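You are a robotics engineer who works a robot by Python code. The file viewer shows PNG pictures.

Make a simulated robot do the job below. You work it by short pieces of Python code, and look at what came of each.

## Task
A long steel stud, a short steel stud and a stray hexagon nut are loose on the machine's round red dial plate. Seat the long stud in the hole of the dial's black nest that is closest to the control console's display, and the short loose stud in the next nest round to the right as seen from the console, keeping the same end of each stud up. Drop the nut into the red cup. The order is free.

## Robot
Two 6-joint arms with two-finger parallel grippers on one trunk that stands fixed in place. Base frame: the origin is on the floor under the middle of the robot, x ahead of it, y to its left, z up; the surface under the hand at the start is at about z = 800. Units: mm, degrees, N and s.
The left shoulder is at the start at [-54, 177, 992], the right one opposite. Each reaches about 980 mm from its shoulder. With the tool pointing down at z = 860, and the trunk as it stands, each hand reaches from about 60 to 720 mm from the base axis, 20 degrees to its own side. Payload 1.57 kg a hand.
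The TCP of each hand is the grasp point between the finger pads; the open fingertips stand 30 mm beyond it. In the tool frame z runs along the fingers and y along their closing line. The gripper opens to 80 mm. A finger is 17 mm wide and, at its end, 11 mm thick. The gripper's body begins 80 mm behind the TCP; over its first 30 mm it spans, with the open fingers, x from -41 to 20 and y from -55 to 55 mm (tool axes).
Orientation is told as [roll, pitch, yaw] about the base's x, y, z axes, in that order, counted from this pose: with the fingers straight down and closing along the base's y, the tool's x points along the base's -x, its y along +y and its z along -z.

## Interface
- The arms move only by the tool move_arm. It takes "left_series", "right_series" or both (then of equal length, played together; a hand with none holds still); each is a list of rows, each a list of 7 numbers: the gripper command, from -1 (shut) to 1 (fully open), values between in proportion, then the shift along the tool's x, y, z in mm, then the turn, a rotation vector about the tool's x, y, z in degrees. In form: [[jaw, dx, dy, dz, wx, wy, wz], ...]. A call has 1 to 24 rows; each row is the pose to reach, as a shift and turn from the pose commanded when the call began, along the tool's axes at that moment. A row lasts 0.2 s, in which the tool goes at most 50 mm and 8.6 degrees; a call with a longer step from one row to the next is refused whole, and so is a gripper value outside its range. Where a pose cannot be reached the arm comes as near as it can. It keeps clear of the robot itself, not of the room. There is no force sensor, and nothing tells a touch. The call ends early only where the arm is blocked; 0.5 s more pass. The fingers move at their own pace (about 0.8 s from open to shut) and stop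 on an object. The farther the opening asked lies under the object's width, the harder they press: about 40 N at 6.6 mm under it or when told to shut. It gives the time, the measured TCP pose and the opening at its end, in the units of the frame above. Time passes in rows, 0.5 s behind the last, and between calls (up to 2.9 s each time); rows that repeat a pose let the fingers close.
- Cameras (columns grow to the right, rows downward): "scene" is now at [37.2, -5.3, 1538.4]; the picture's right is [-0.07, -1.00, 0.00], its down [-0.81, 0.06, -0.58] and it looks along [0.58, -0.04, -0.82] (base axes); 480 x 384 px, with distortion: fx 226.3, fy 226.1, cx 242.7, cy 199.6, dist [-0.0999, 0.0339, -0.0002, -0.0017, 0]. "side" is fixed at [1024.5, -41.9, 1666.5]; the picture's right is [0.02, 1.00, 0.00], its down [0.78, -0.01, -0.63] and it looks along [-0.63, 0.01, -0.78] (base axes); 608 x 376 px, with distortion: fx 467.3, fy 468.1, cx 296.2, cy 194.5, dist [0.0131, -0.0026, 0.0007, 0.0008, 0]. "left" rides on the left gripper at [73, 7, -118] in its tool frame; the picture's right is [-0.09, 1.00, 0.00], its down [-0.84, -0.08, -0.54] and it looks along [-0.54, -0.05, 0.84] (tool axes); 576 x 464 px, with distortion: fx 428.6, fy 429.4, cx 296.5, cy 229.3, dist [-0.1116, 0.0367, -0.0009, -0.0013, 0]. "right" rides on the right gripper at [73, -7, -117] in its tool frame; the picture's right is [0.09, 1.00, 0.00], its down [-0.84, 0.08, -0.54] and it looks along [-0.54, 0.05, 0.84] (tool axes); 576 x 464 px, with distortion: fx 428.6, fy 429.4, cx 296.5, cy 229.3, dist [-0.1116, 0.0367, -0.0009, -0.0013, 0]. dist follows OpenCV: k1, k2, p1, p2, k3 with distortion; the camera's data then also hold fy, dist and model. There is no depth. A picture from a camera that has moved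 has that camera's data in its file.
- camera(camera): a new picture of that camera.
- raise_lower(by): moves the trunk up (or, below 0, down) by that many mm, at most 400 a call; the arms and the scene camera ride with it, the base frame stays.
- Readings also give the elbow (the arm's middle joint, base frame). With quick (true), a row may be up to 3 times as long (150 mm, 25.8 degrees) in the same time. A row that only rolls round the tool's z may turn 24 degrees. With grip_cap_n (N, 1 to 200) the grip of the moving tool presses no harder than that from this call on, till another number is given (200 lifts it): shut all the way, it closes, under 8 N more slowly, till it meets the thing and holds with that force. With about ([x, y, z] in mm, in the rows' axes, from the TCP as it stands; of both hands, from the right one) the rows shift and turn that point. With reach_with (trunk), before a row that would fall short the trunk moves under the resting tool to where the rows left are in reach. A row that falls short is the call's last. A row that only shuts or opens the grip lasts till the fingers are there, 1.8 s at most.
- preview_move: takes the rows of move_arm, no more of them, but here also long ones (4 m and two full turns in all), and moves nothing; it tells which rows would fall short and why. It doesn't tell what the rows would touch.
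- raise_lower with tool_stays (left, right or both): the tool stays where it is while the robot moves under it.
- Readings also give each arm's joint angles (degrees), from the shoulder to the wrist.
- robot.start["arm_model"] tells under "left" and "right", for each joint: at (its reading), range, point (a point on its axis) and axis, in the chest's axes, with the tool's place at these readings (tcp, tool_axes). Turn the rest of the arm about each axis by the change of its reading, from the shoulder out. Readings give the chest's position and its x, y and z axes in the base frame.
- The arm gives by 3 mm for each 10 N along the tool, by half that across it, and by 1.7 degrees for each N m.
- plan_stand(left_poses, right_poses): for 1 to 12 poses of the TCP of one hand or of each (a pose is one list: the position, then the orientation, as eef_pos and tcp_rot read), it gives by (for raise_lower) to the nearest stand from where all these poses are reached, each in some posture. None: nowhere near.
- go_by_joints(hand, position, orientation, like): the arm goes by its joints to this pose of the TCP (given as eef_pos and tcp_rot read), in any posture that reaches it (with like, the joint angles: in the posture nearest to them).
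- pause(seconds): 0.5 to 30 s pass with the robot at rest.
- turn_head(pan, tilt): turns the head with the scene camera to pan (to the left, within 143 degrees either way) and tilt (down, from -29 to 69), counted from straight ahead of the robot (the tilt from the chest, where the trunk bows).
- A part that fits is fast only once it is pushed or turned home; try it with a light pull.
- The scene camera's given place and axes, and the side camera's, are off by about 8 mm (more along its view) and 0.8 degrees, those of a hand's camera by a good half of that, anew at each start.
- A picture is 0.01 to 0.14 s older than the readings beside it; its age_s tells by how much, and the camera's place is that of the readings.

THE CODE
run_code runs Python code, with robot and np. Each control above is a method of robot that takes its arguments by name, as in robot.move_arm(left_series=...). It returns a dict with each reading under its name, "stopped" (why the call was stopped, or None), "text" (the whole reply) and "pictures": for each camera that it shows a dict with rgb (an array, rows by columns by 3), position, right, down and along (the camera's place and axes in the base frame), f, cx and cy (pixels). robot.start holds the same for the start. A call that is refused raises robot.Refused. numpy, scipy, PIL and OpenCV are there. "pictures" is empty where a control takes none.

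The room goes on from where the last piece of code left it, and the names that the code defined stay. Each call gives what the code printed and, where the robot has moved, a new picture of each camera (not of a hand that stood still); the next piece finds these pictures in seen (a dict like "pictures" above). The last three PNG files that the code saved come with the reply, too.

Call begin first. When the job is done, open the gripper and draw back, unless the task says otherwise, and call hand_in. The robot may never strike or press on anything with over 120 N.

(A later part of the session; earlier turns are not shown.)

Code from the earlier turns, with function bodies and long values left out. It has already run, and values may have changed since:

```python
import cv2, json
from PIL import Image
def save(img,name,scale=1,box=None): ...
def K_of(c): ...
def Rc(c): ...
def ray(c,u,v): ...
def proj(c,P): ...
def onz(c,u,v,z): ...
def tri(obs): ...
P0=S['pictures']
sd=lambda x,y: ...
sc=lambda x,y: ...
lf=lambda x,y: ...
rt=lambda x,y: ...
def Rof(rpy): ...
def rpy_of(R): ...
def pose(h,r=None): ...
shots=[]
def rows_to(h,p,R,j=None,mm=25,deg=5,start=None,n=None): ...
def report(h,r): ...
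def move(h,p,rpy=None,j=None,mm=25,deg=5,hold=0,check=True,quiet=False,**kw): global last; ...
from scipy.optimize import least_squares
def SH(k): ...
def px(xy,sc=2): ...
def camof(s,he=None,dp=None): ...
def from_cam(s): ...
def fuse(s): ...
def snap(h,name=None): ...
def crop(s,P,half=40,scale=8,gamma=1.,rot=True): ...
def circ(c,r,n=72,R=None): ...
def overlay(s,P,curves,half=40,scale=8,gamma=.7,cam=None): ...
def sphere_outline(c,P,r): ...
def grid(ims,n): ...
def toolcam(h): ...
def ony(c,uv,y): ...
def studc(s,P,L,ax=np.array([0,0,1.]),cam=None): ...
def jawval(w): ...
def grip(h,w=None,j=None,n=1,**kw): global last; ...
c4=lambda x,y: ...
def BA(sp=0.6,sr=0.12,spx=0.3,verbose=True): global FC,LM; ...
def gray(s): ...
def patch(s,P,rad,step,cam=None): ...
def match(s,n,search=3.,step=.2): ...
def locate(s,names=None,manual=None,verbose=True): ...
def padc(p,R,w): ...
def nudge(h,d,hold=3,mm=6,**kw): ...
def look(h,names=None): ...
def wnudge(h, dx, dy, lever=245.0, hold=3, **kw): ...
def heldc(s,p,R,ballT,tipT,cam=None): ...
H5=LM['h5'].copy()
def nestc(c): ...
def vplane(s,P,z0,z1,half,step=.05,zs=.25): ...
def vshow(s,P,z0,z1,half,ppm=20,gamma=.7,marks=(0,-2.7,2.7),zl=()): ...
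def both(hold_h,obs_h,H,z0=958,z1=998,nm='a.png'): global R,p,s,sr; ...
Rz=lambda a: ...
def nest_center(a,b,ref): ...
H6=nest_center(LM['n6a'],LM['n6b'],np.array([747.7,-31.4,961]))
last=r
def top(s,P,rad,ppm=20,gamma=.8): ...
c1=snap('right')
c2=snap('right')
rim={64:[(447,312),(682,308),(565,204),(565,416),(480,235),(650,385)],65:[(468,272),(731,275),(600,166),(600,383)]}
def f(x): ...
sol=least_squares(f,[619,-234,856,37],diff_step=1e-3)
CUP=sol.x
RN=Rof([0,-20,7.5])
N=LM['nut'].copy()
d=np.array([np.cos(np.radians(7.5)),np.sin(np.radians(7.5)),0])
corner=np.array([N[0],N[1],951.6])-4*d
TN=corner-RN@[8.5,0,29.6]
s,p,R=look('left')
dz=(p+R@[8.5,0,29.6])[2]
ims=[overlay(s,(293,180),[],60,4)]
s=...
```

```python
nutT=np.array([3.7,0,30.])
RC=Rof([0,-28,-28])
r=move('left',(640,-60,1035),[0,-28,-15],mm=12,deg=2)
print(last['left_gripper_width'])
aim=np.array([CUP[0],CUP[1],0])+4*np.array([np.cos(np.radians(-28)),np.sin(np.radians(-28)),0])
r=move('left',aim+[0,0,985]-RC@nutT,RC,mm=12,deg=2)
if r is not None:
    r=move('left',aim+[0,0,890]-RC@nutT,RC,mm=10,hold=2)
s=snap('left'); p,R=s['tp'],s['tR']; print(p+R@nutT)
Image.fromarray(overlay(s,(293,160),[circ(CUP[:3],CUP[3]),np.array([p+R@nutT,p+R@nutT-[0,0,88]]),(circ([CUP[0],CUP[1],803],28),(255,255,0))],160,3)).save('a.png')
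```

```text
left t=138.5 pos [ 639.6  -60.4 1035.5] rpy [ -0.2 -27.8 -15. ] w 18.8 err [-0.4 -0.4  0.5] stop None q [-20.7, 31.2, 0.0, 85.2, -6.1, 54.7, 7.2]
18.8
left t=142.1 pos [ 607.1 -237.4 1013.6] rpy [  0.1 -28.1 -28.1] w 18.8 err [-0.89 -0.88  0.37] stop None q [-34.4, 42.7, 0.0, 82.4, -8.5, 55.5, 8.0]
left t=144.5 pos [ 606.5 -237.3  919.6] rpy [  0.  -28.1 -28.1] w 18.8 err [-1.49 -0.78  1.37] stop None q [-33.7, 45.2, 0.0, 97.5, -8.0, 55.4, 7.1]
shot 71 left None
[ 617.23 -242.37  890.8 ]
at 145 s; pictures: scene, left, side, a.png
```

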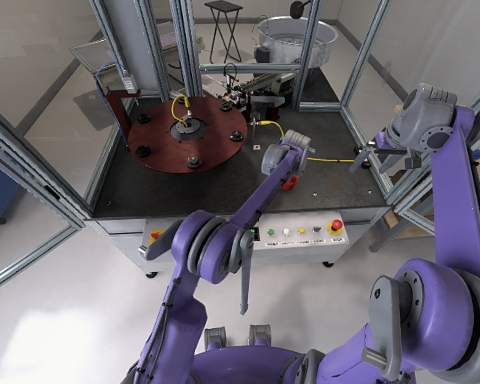

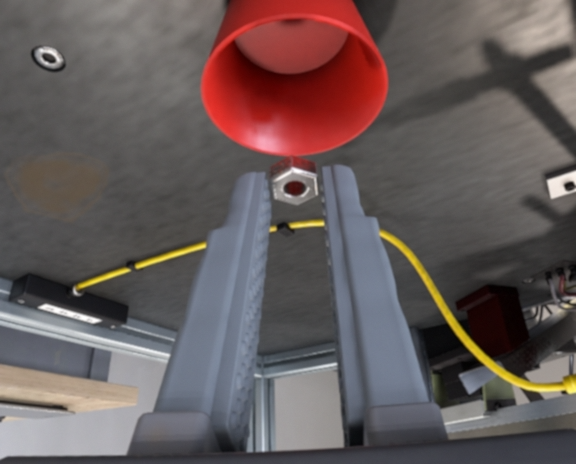

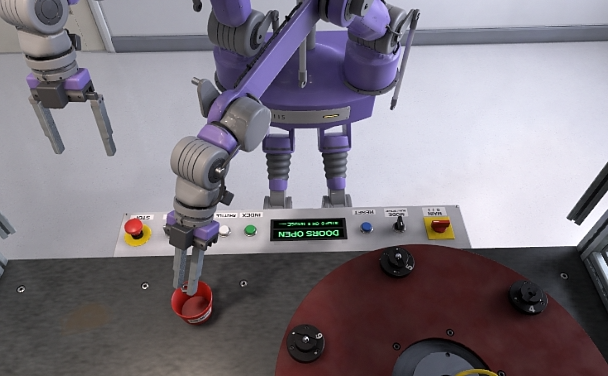

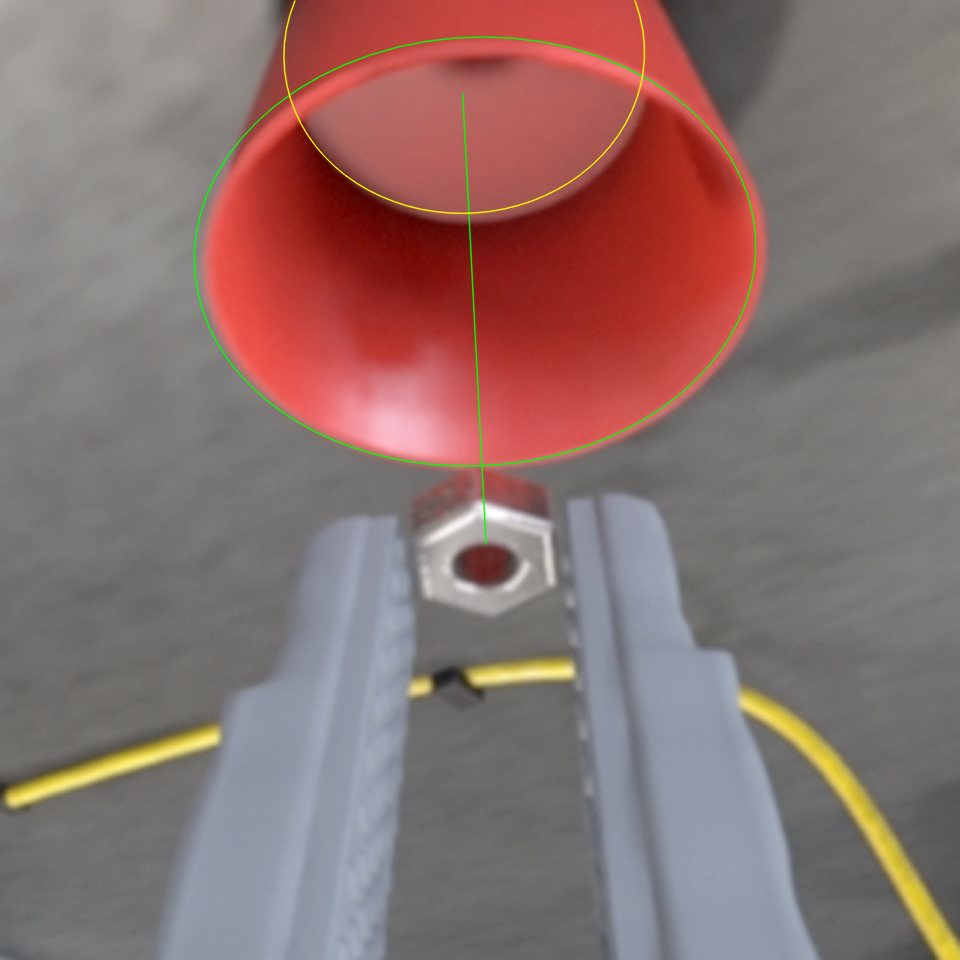

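```python
r=nudge('left',[.8,1.2,-56],mm=6,hold=2)
s=snap('left'); ims=[overlay(s,(293,170),[],150,2)]
r=grip('left',w=26,n=5)
s=snap('left'); ims.append(overlay(s,(293,170),[],150,2))
r=nudge('left',[0,0,70],mm=7,hold=1)
s=snap('left'); ims.append(overlay(s,(293,150),[],150,2))
Image.fromarray(np.hstack(ims)).save('a.png')
```

```text
left t=147.0 pos [ 608.7 -236.6  864.2] rpy [  0.  -28.1 -28.1] w 18.8 err [-0.09 -1.28  1.97] stop None q [-33.3, 48.8, 0.0, 104.7, -7.7, 55.4, 6.6]
shot 72 left None
left t=148.6 pos [ 608.7 -236.6  864.2] rpy [  0.1 -28.1 -28.1] w 25.5 err [-0.09 -1.28  1.97] stop None q [-33.3, 48.8, 0.0, 104.7, -7.7, 55.4, 6.6]
shot 73 left None
left t=151.0 pos [ 606.3 -236.1  933.1] rpy [  0.  -27.9 -28.1] w 25.5 err [-2.49 -0.78  0.87] stop None q [-33.7, 44.5, 0.0, 95.6, -8.0, 55.5, 7.2]
shot 74 left None
at 151 s; pictures: scene, left, side, a.png
```

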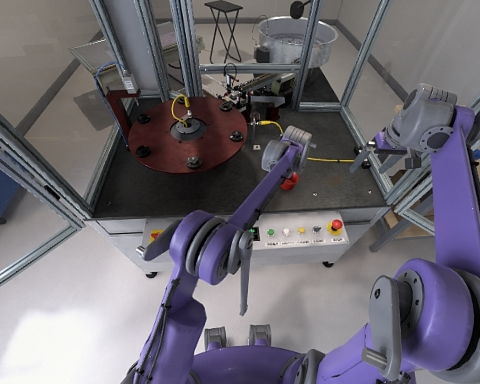

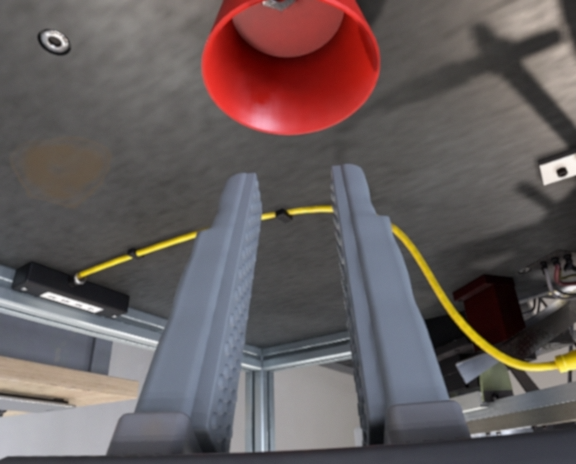

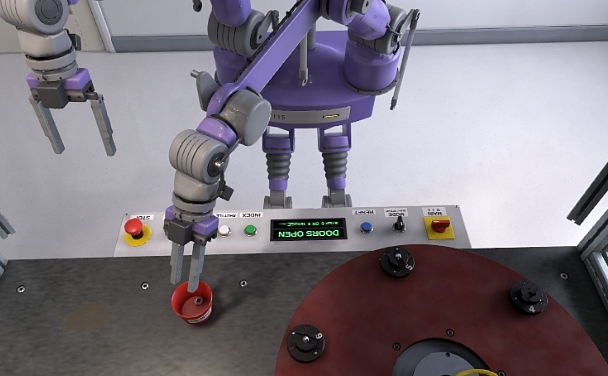

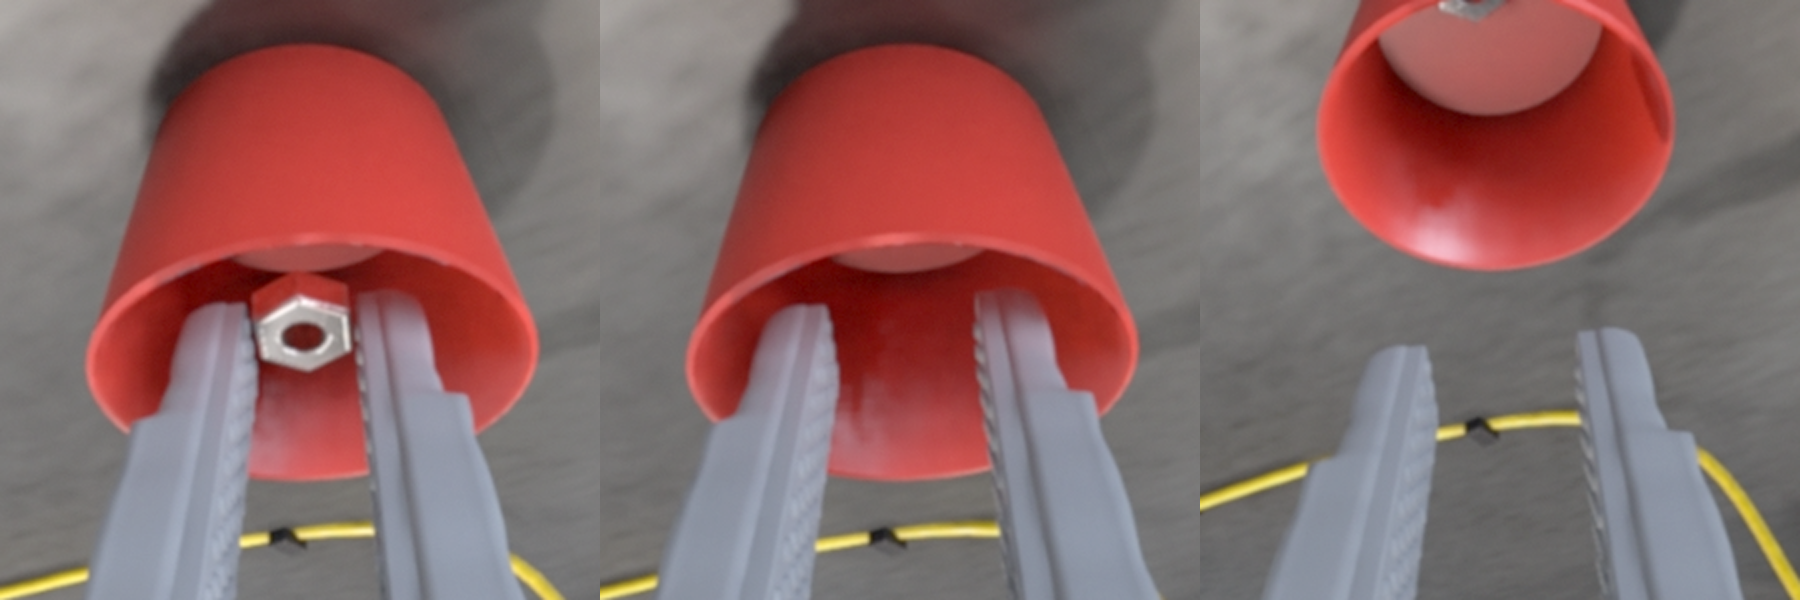

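```python
r=move('left',(560,-200,1040),[0,-25,-25],j=1,mm=20,grip_cap_n=200)
r=move('left',(560,60,1060),[0,-25,-5],mm=25)
r=move('left',(570,110,1030),[0,-40,0],mm=15,hold=2); f1=snap('left'); locate(f1)
r=move('left',(580,140,1050),[0,-12,-35],mm=15,hold=2); f2=snap('left'); locate(f2)
ims=[]
for s_ in (f1,f2,shots[42]):
    P=np.array([H5[0]+.3,H5[1]-.1,LM['B'][2]]); ims.append(overlay(s_,P,studc(s_,P,27.8)[:3]+[(circ(H5,3.1),(255,0,0))],30,8))
for s_ in (shots[62],f2,shots[61]):
    P=np.array([H6[0],H6[1],974.4]); ims.append(overlay(s_,P,studc(s_,P,20.9)[:3]+[(circ(H6,3.1),(255,0,0))],30,8))
Image.fromarray(grid(ims,3)).save('a.png')
# the studs that were already seated, for comparison
Cn=np.mean([LM['d%d'%i] for i in range(1,7)],0)
ims=[]
for a in (180,240):
    Q=Cn+Rz(a)@(H5-Cn); Q[2]=972
    ims.append(vshow(shots[44 if a==180 else 12],Q,950,990,20,marks=(0,)))
Image.fromarray(np.hstack(ims)).save('b.png')
```

```text
left t=152.8 pos [ 557.6 -199.9 1041.7] rpy [ -0.3 -25.1 -25.3] w 80.0 err [-2.4  0.1  1.7] stop None q [-34.6, 31.0, 0.0, 85.4, -9.3, 58.5, 11.2]
left t=155.5 pos [ 559.6   59.1 1058.3] rpy [ -0.2 -25.1  -5. ] w 80.0 err [-0.4 -0.9 -1.7] stop None q [-12.7, 12.2, 0.0, 89.7, -5.4, 57.1, 9.0]
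left t=156.8 pos [ 570.   109.7 1029. ] rpy [ -0.4 -40.    0.3] w 80.0 err [ 0.  -0.3 -1. ] stop None q [-8.3, 7.3, 0.0, 102.4, -8.9, 42.5, 12.4]
shot 75 left None
dp [-0.71  0.21  0.01 -0.06  0.05 -0.01] res {'d1': 0.29, 'd6': 0.26, 'k1': 0.06, 'k2': 0.13, 'n5a': 0.28, 'n6a': 0.36, 'n5p': 0.18, 'n6p': 0.22}
left t=159.1 pos [ 577.9  139.7 1048.8] rpy [ -0.3 -11.8 -34.7] w 80.0 err [-2.1 -0.3 -1.2] stop None q [-1.0, 23.7, 0.0, 82.8, 7.0, 72.3, -35.4]
shot 76 left None
dp [ 0.31  0.56  0.13 -0.05  0.01 -0.07] res {'d1': 0.34, 'd2': 0.03, 'd6': 0.12, 'n5a': 0.13, 'n5b': 0.29, 'n6a': 0.31, 'n5p': 0.29, 'n6p': 0.09, 'n6q': 0.29}
n (picture right) = [-0.75  0.66  0.  ]
n (picture right) = [-0.76  0.65  0.  ]
at 159 s; pictures: scene, left, side, a.png, b.png
```

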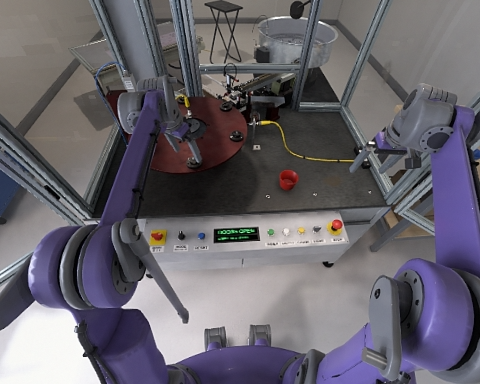

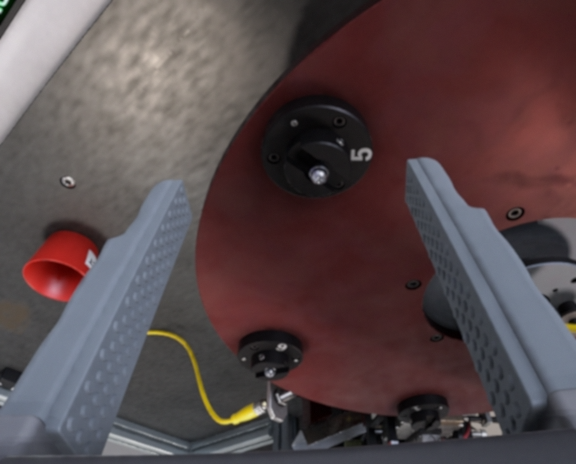

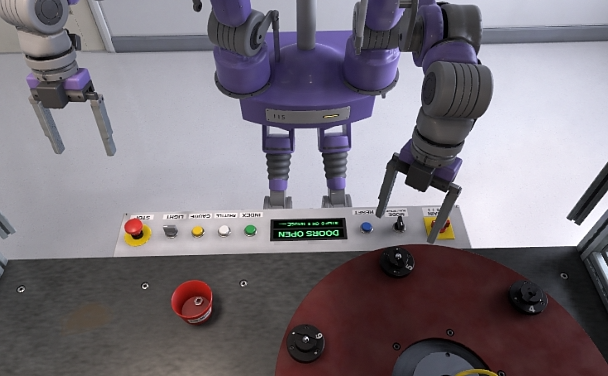

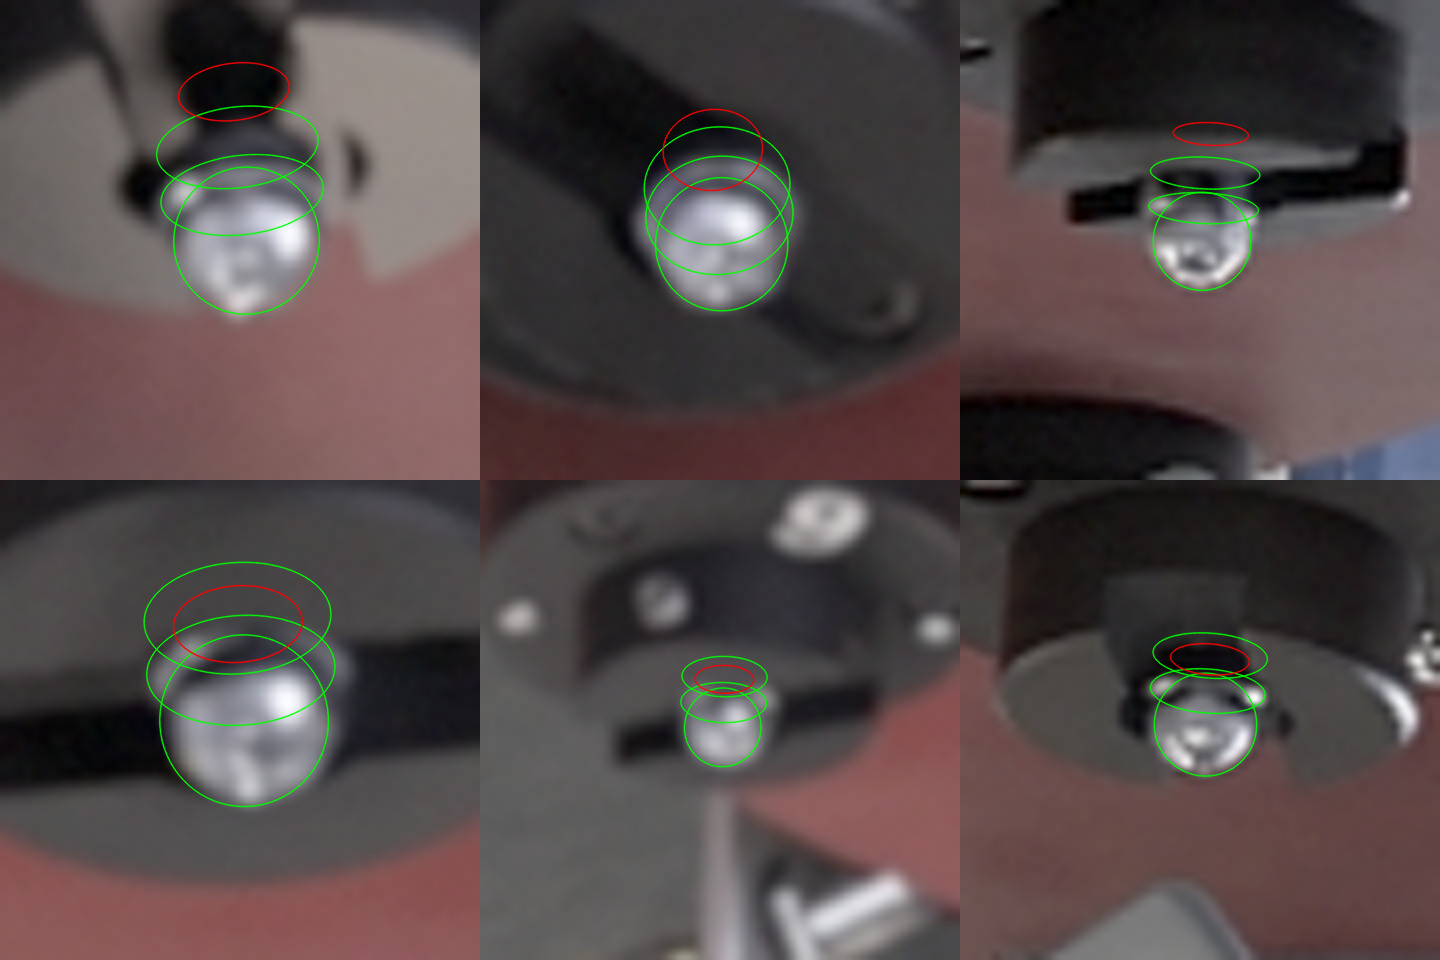

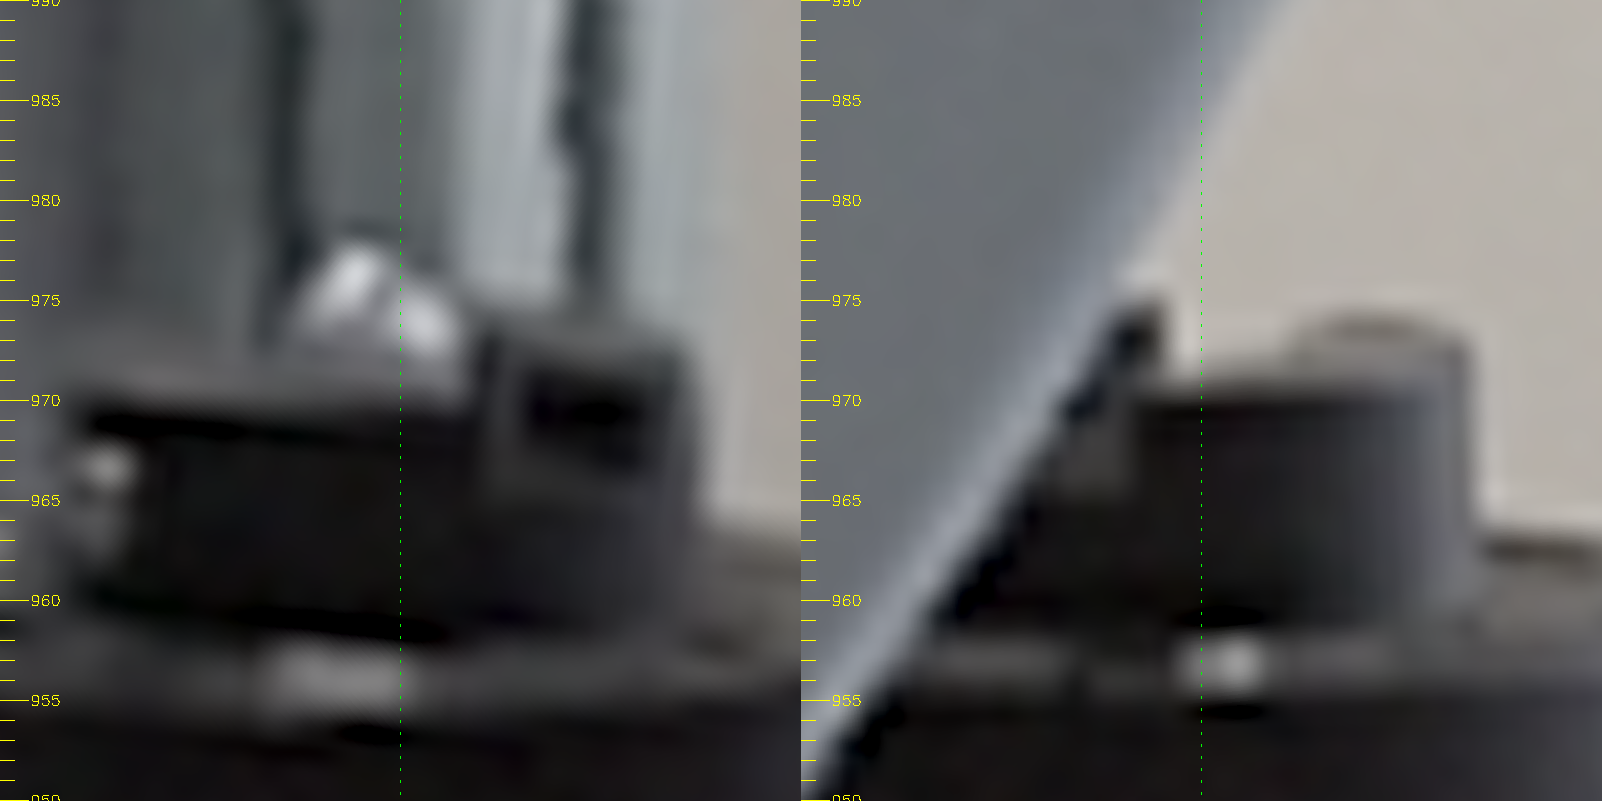

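```python
r=move('left',(470,190,1170),[0,-5,0],j=1,mm=25)
r=move('right',(450,-200,1160),[0,-5,0],j=1,mm=25,hold=2)
fs=robot.camera(camera='side')['pictures']['side']['rgb']
a=cv2.resize(P0['side']['rgb'][195:376,100:580],None,fx=3,fy=3,interpolation=cv2.INTER_CUBIC)
b=cv2.resize(fs[195:376,100:580],None,fx=3,fy=3,interpolation=cv2.INTER_CUBIC)
Image.fromarray(np.vstack([a,b])).save('a.png')
```

```text
left t=161.2 pos [ 469.8  189.3 1169.3] rpy [-0.1 -4.7  0. ] w 80.0 err [-0.2 -0.7 -0.7] stop None q [1.8, 8.8, 0.0, 66.7, 0.5, 77.0, -1.9]
right t=163.5 pos [ 451.6 -200.3 1159.4] rpy [-0.1 -5.   0.1] w 80.1 err [ 1.6 -0.3 -0.6] stop None q [3.1, 4.8, 0.0, 70.0, 0.7, 76.8, -3.2]
at 163 s; pictures: scene, right, left, side, a.png
```

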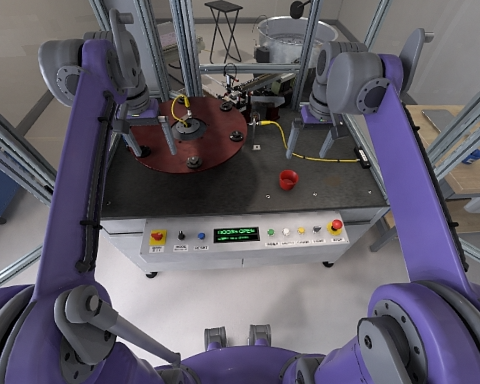

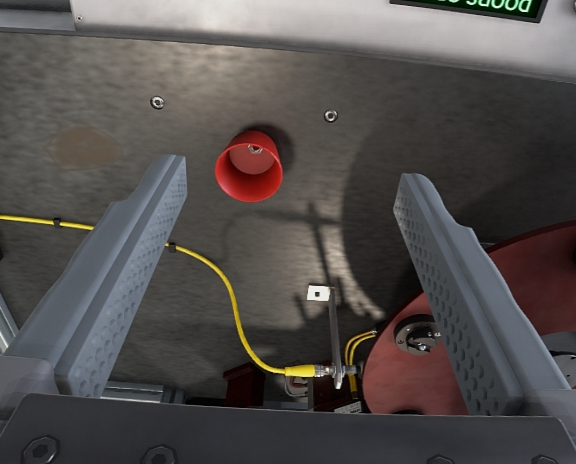

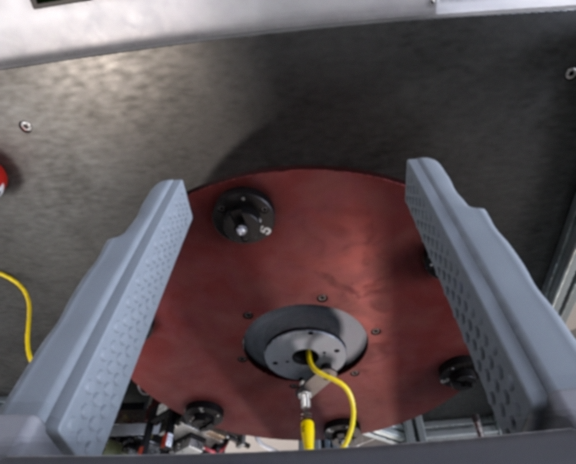

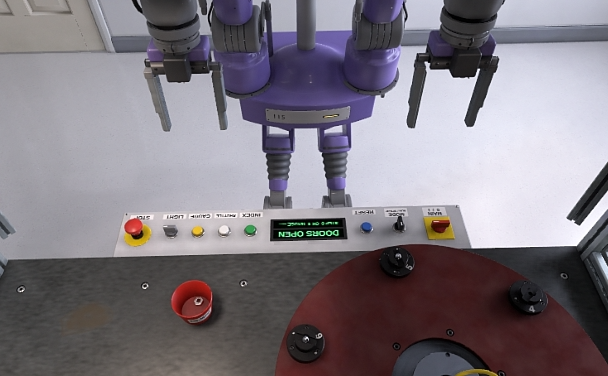

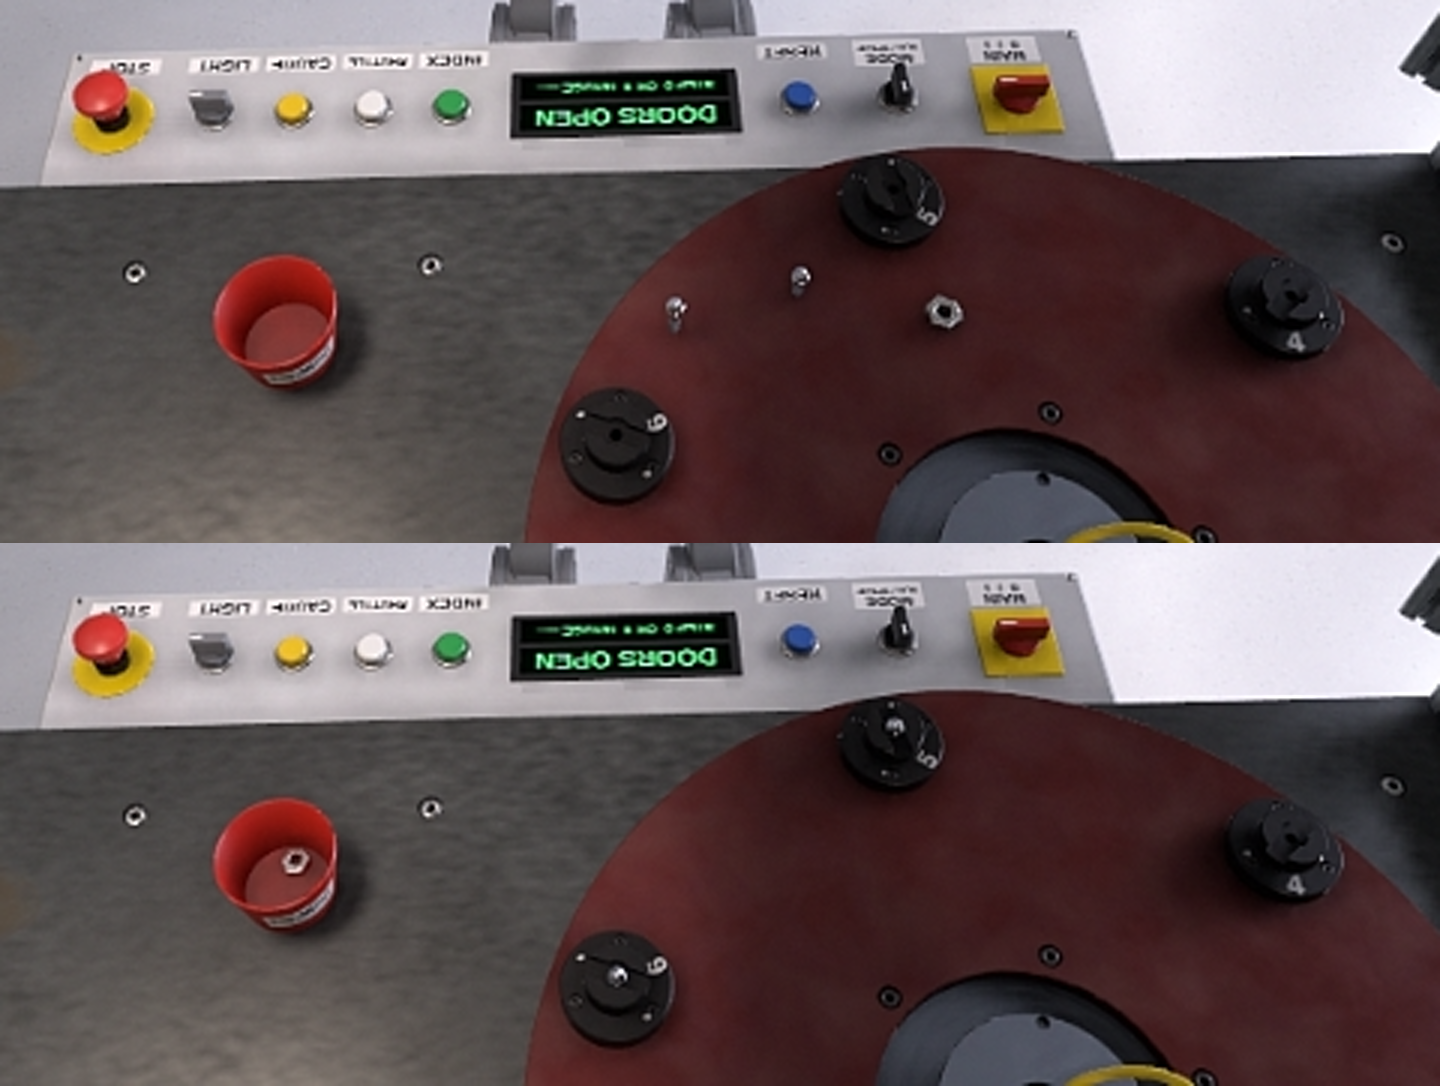

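Request:
hand_in()

```text
Handed in.
```

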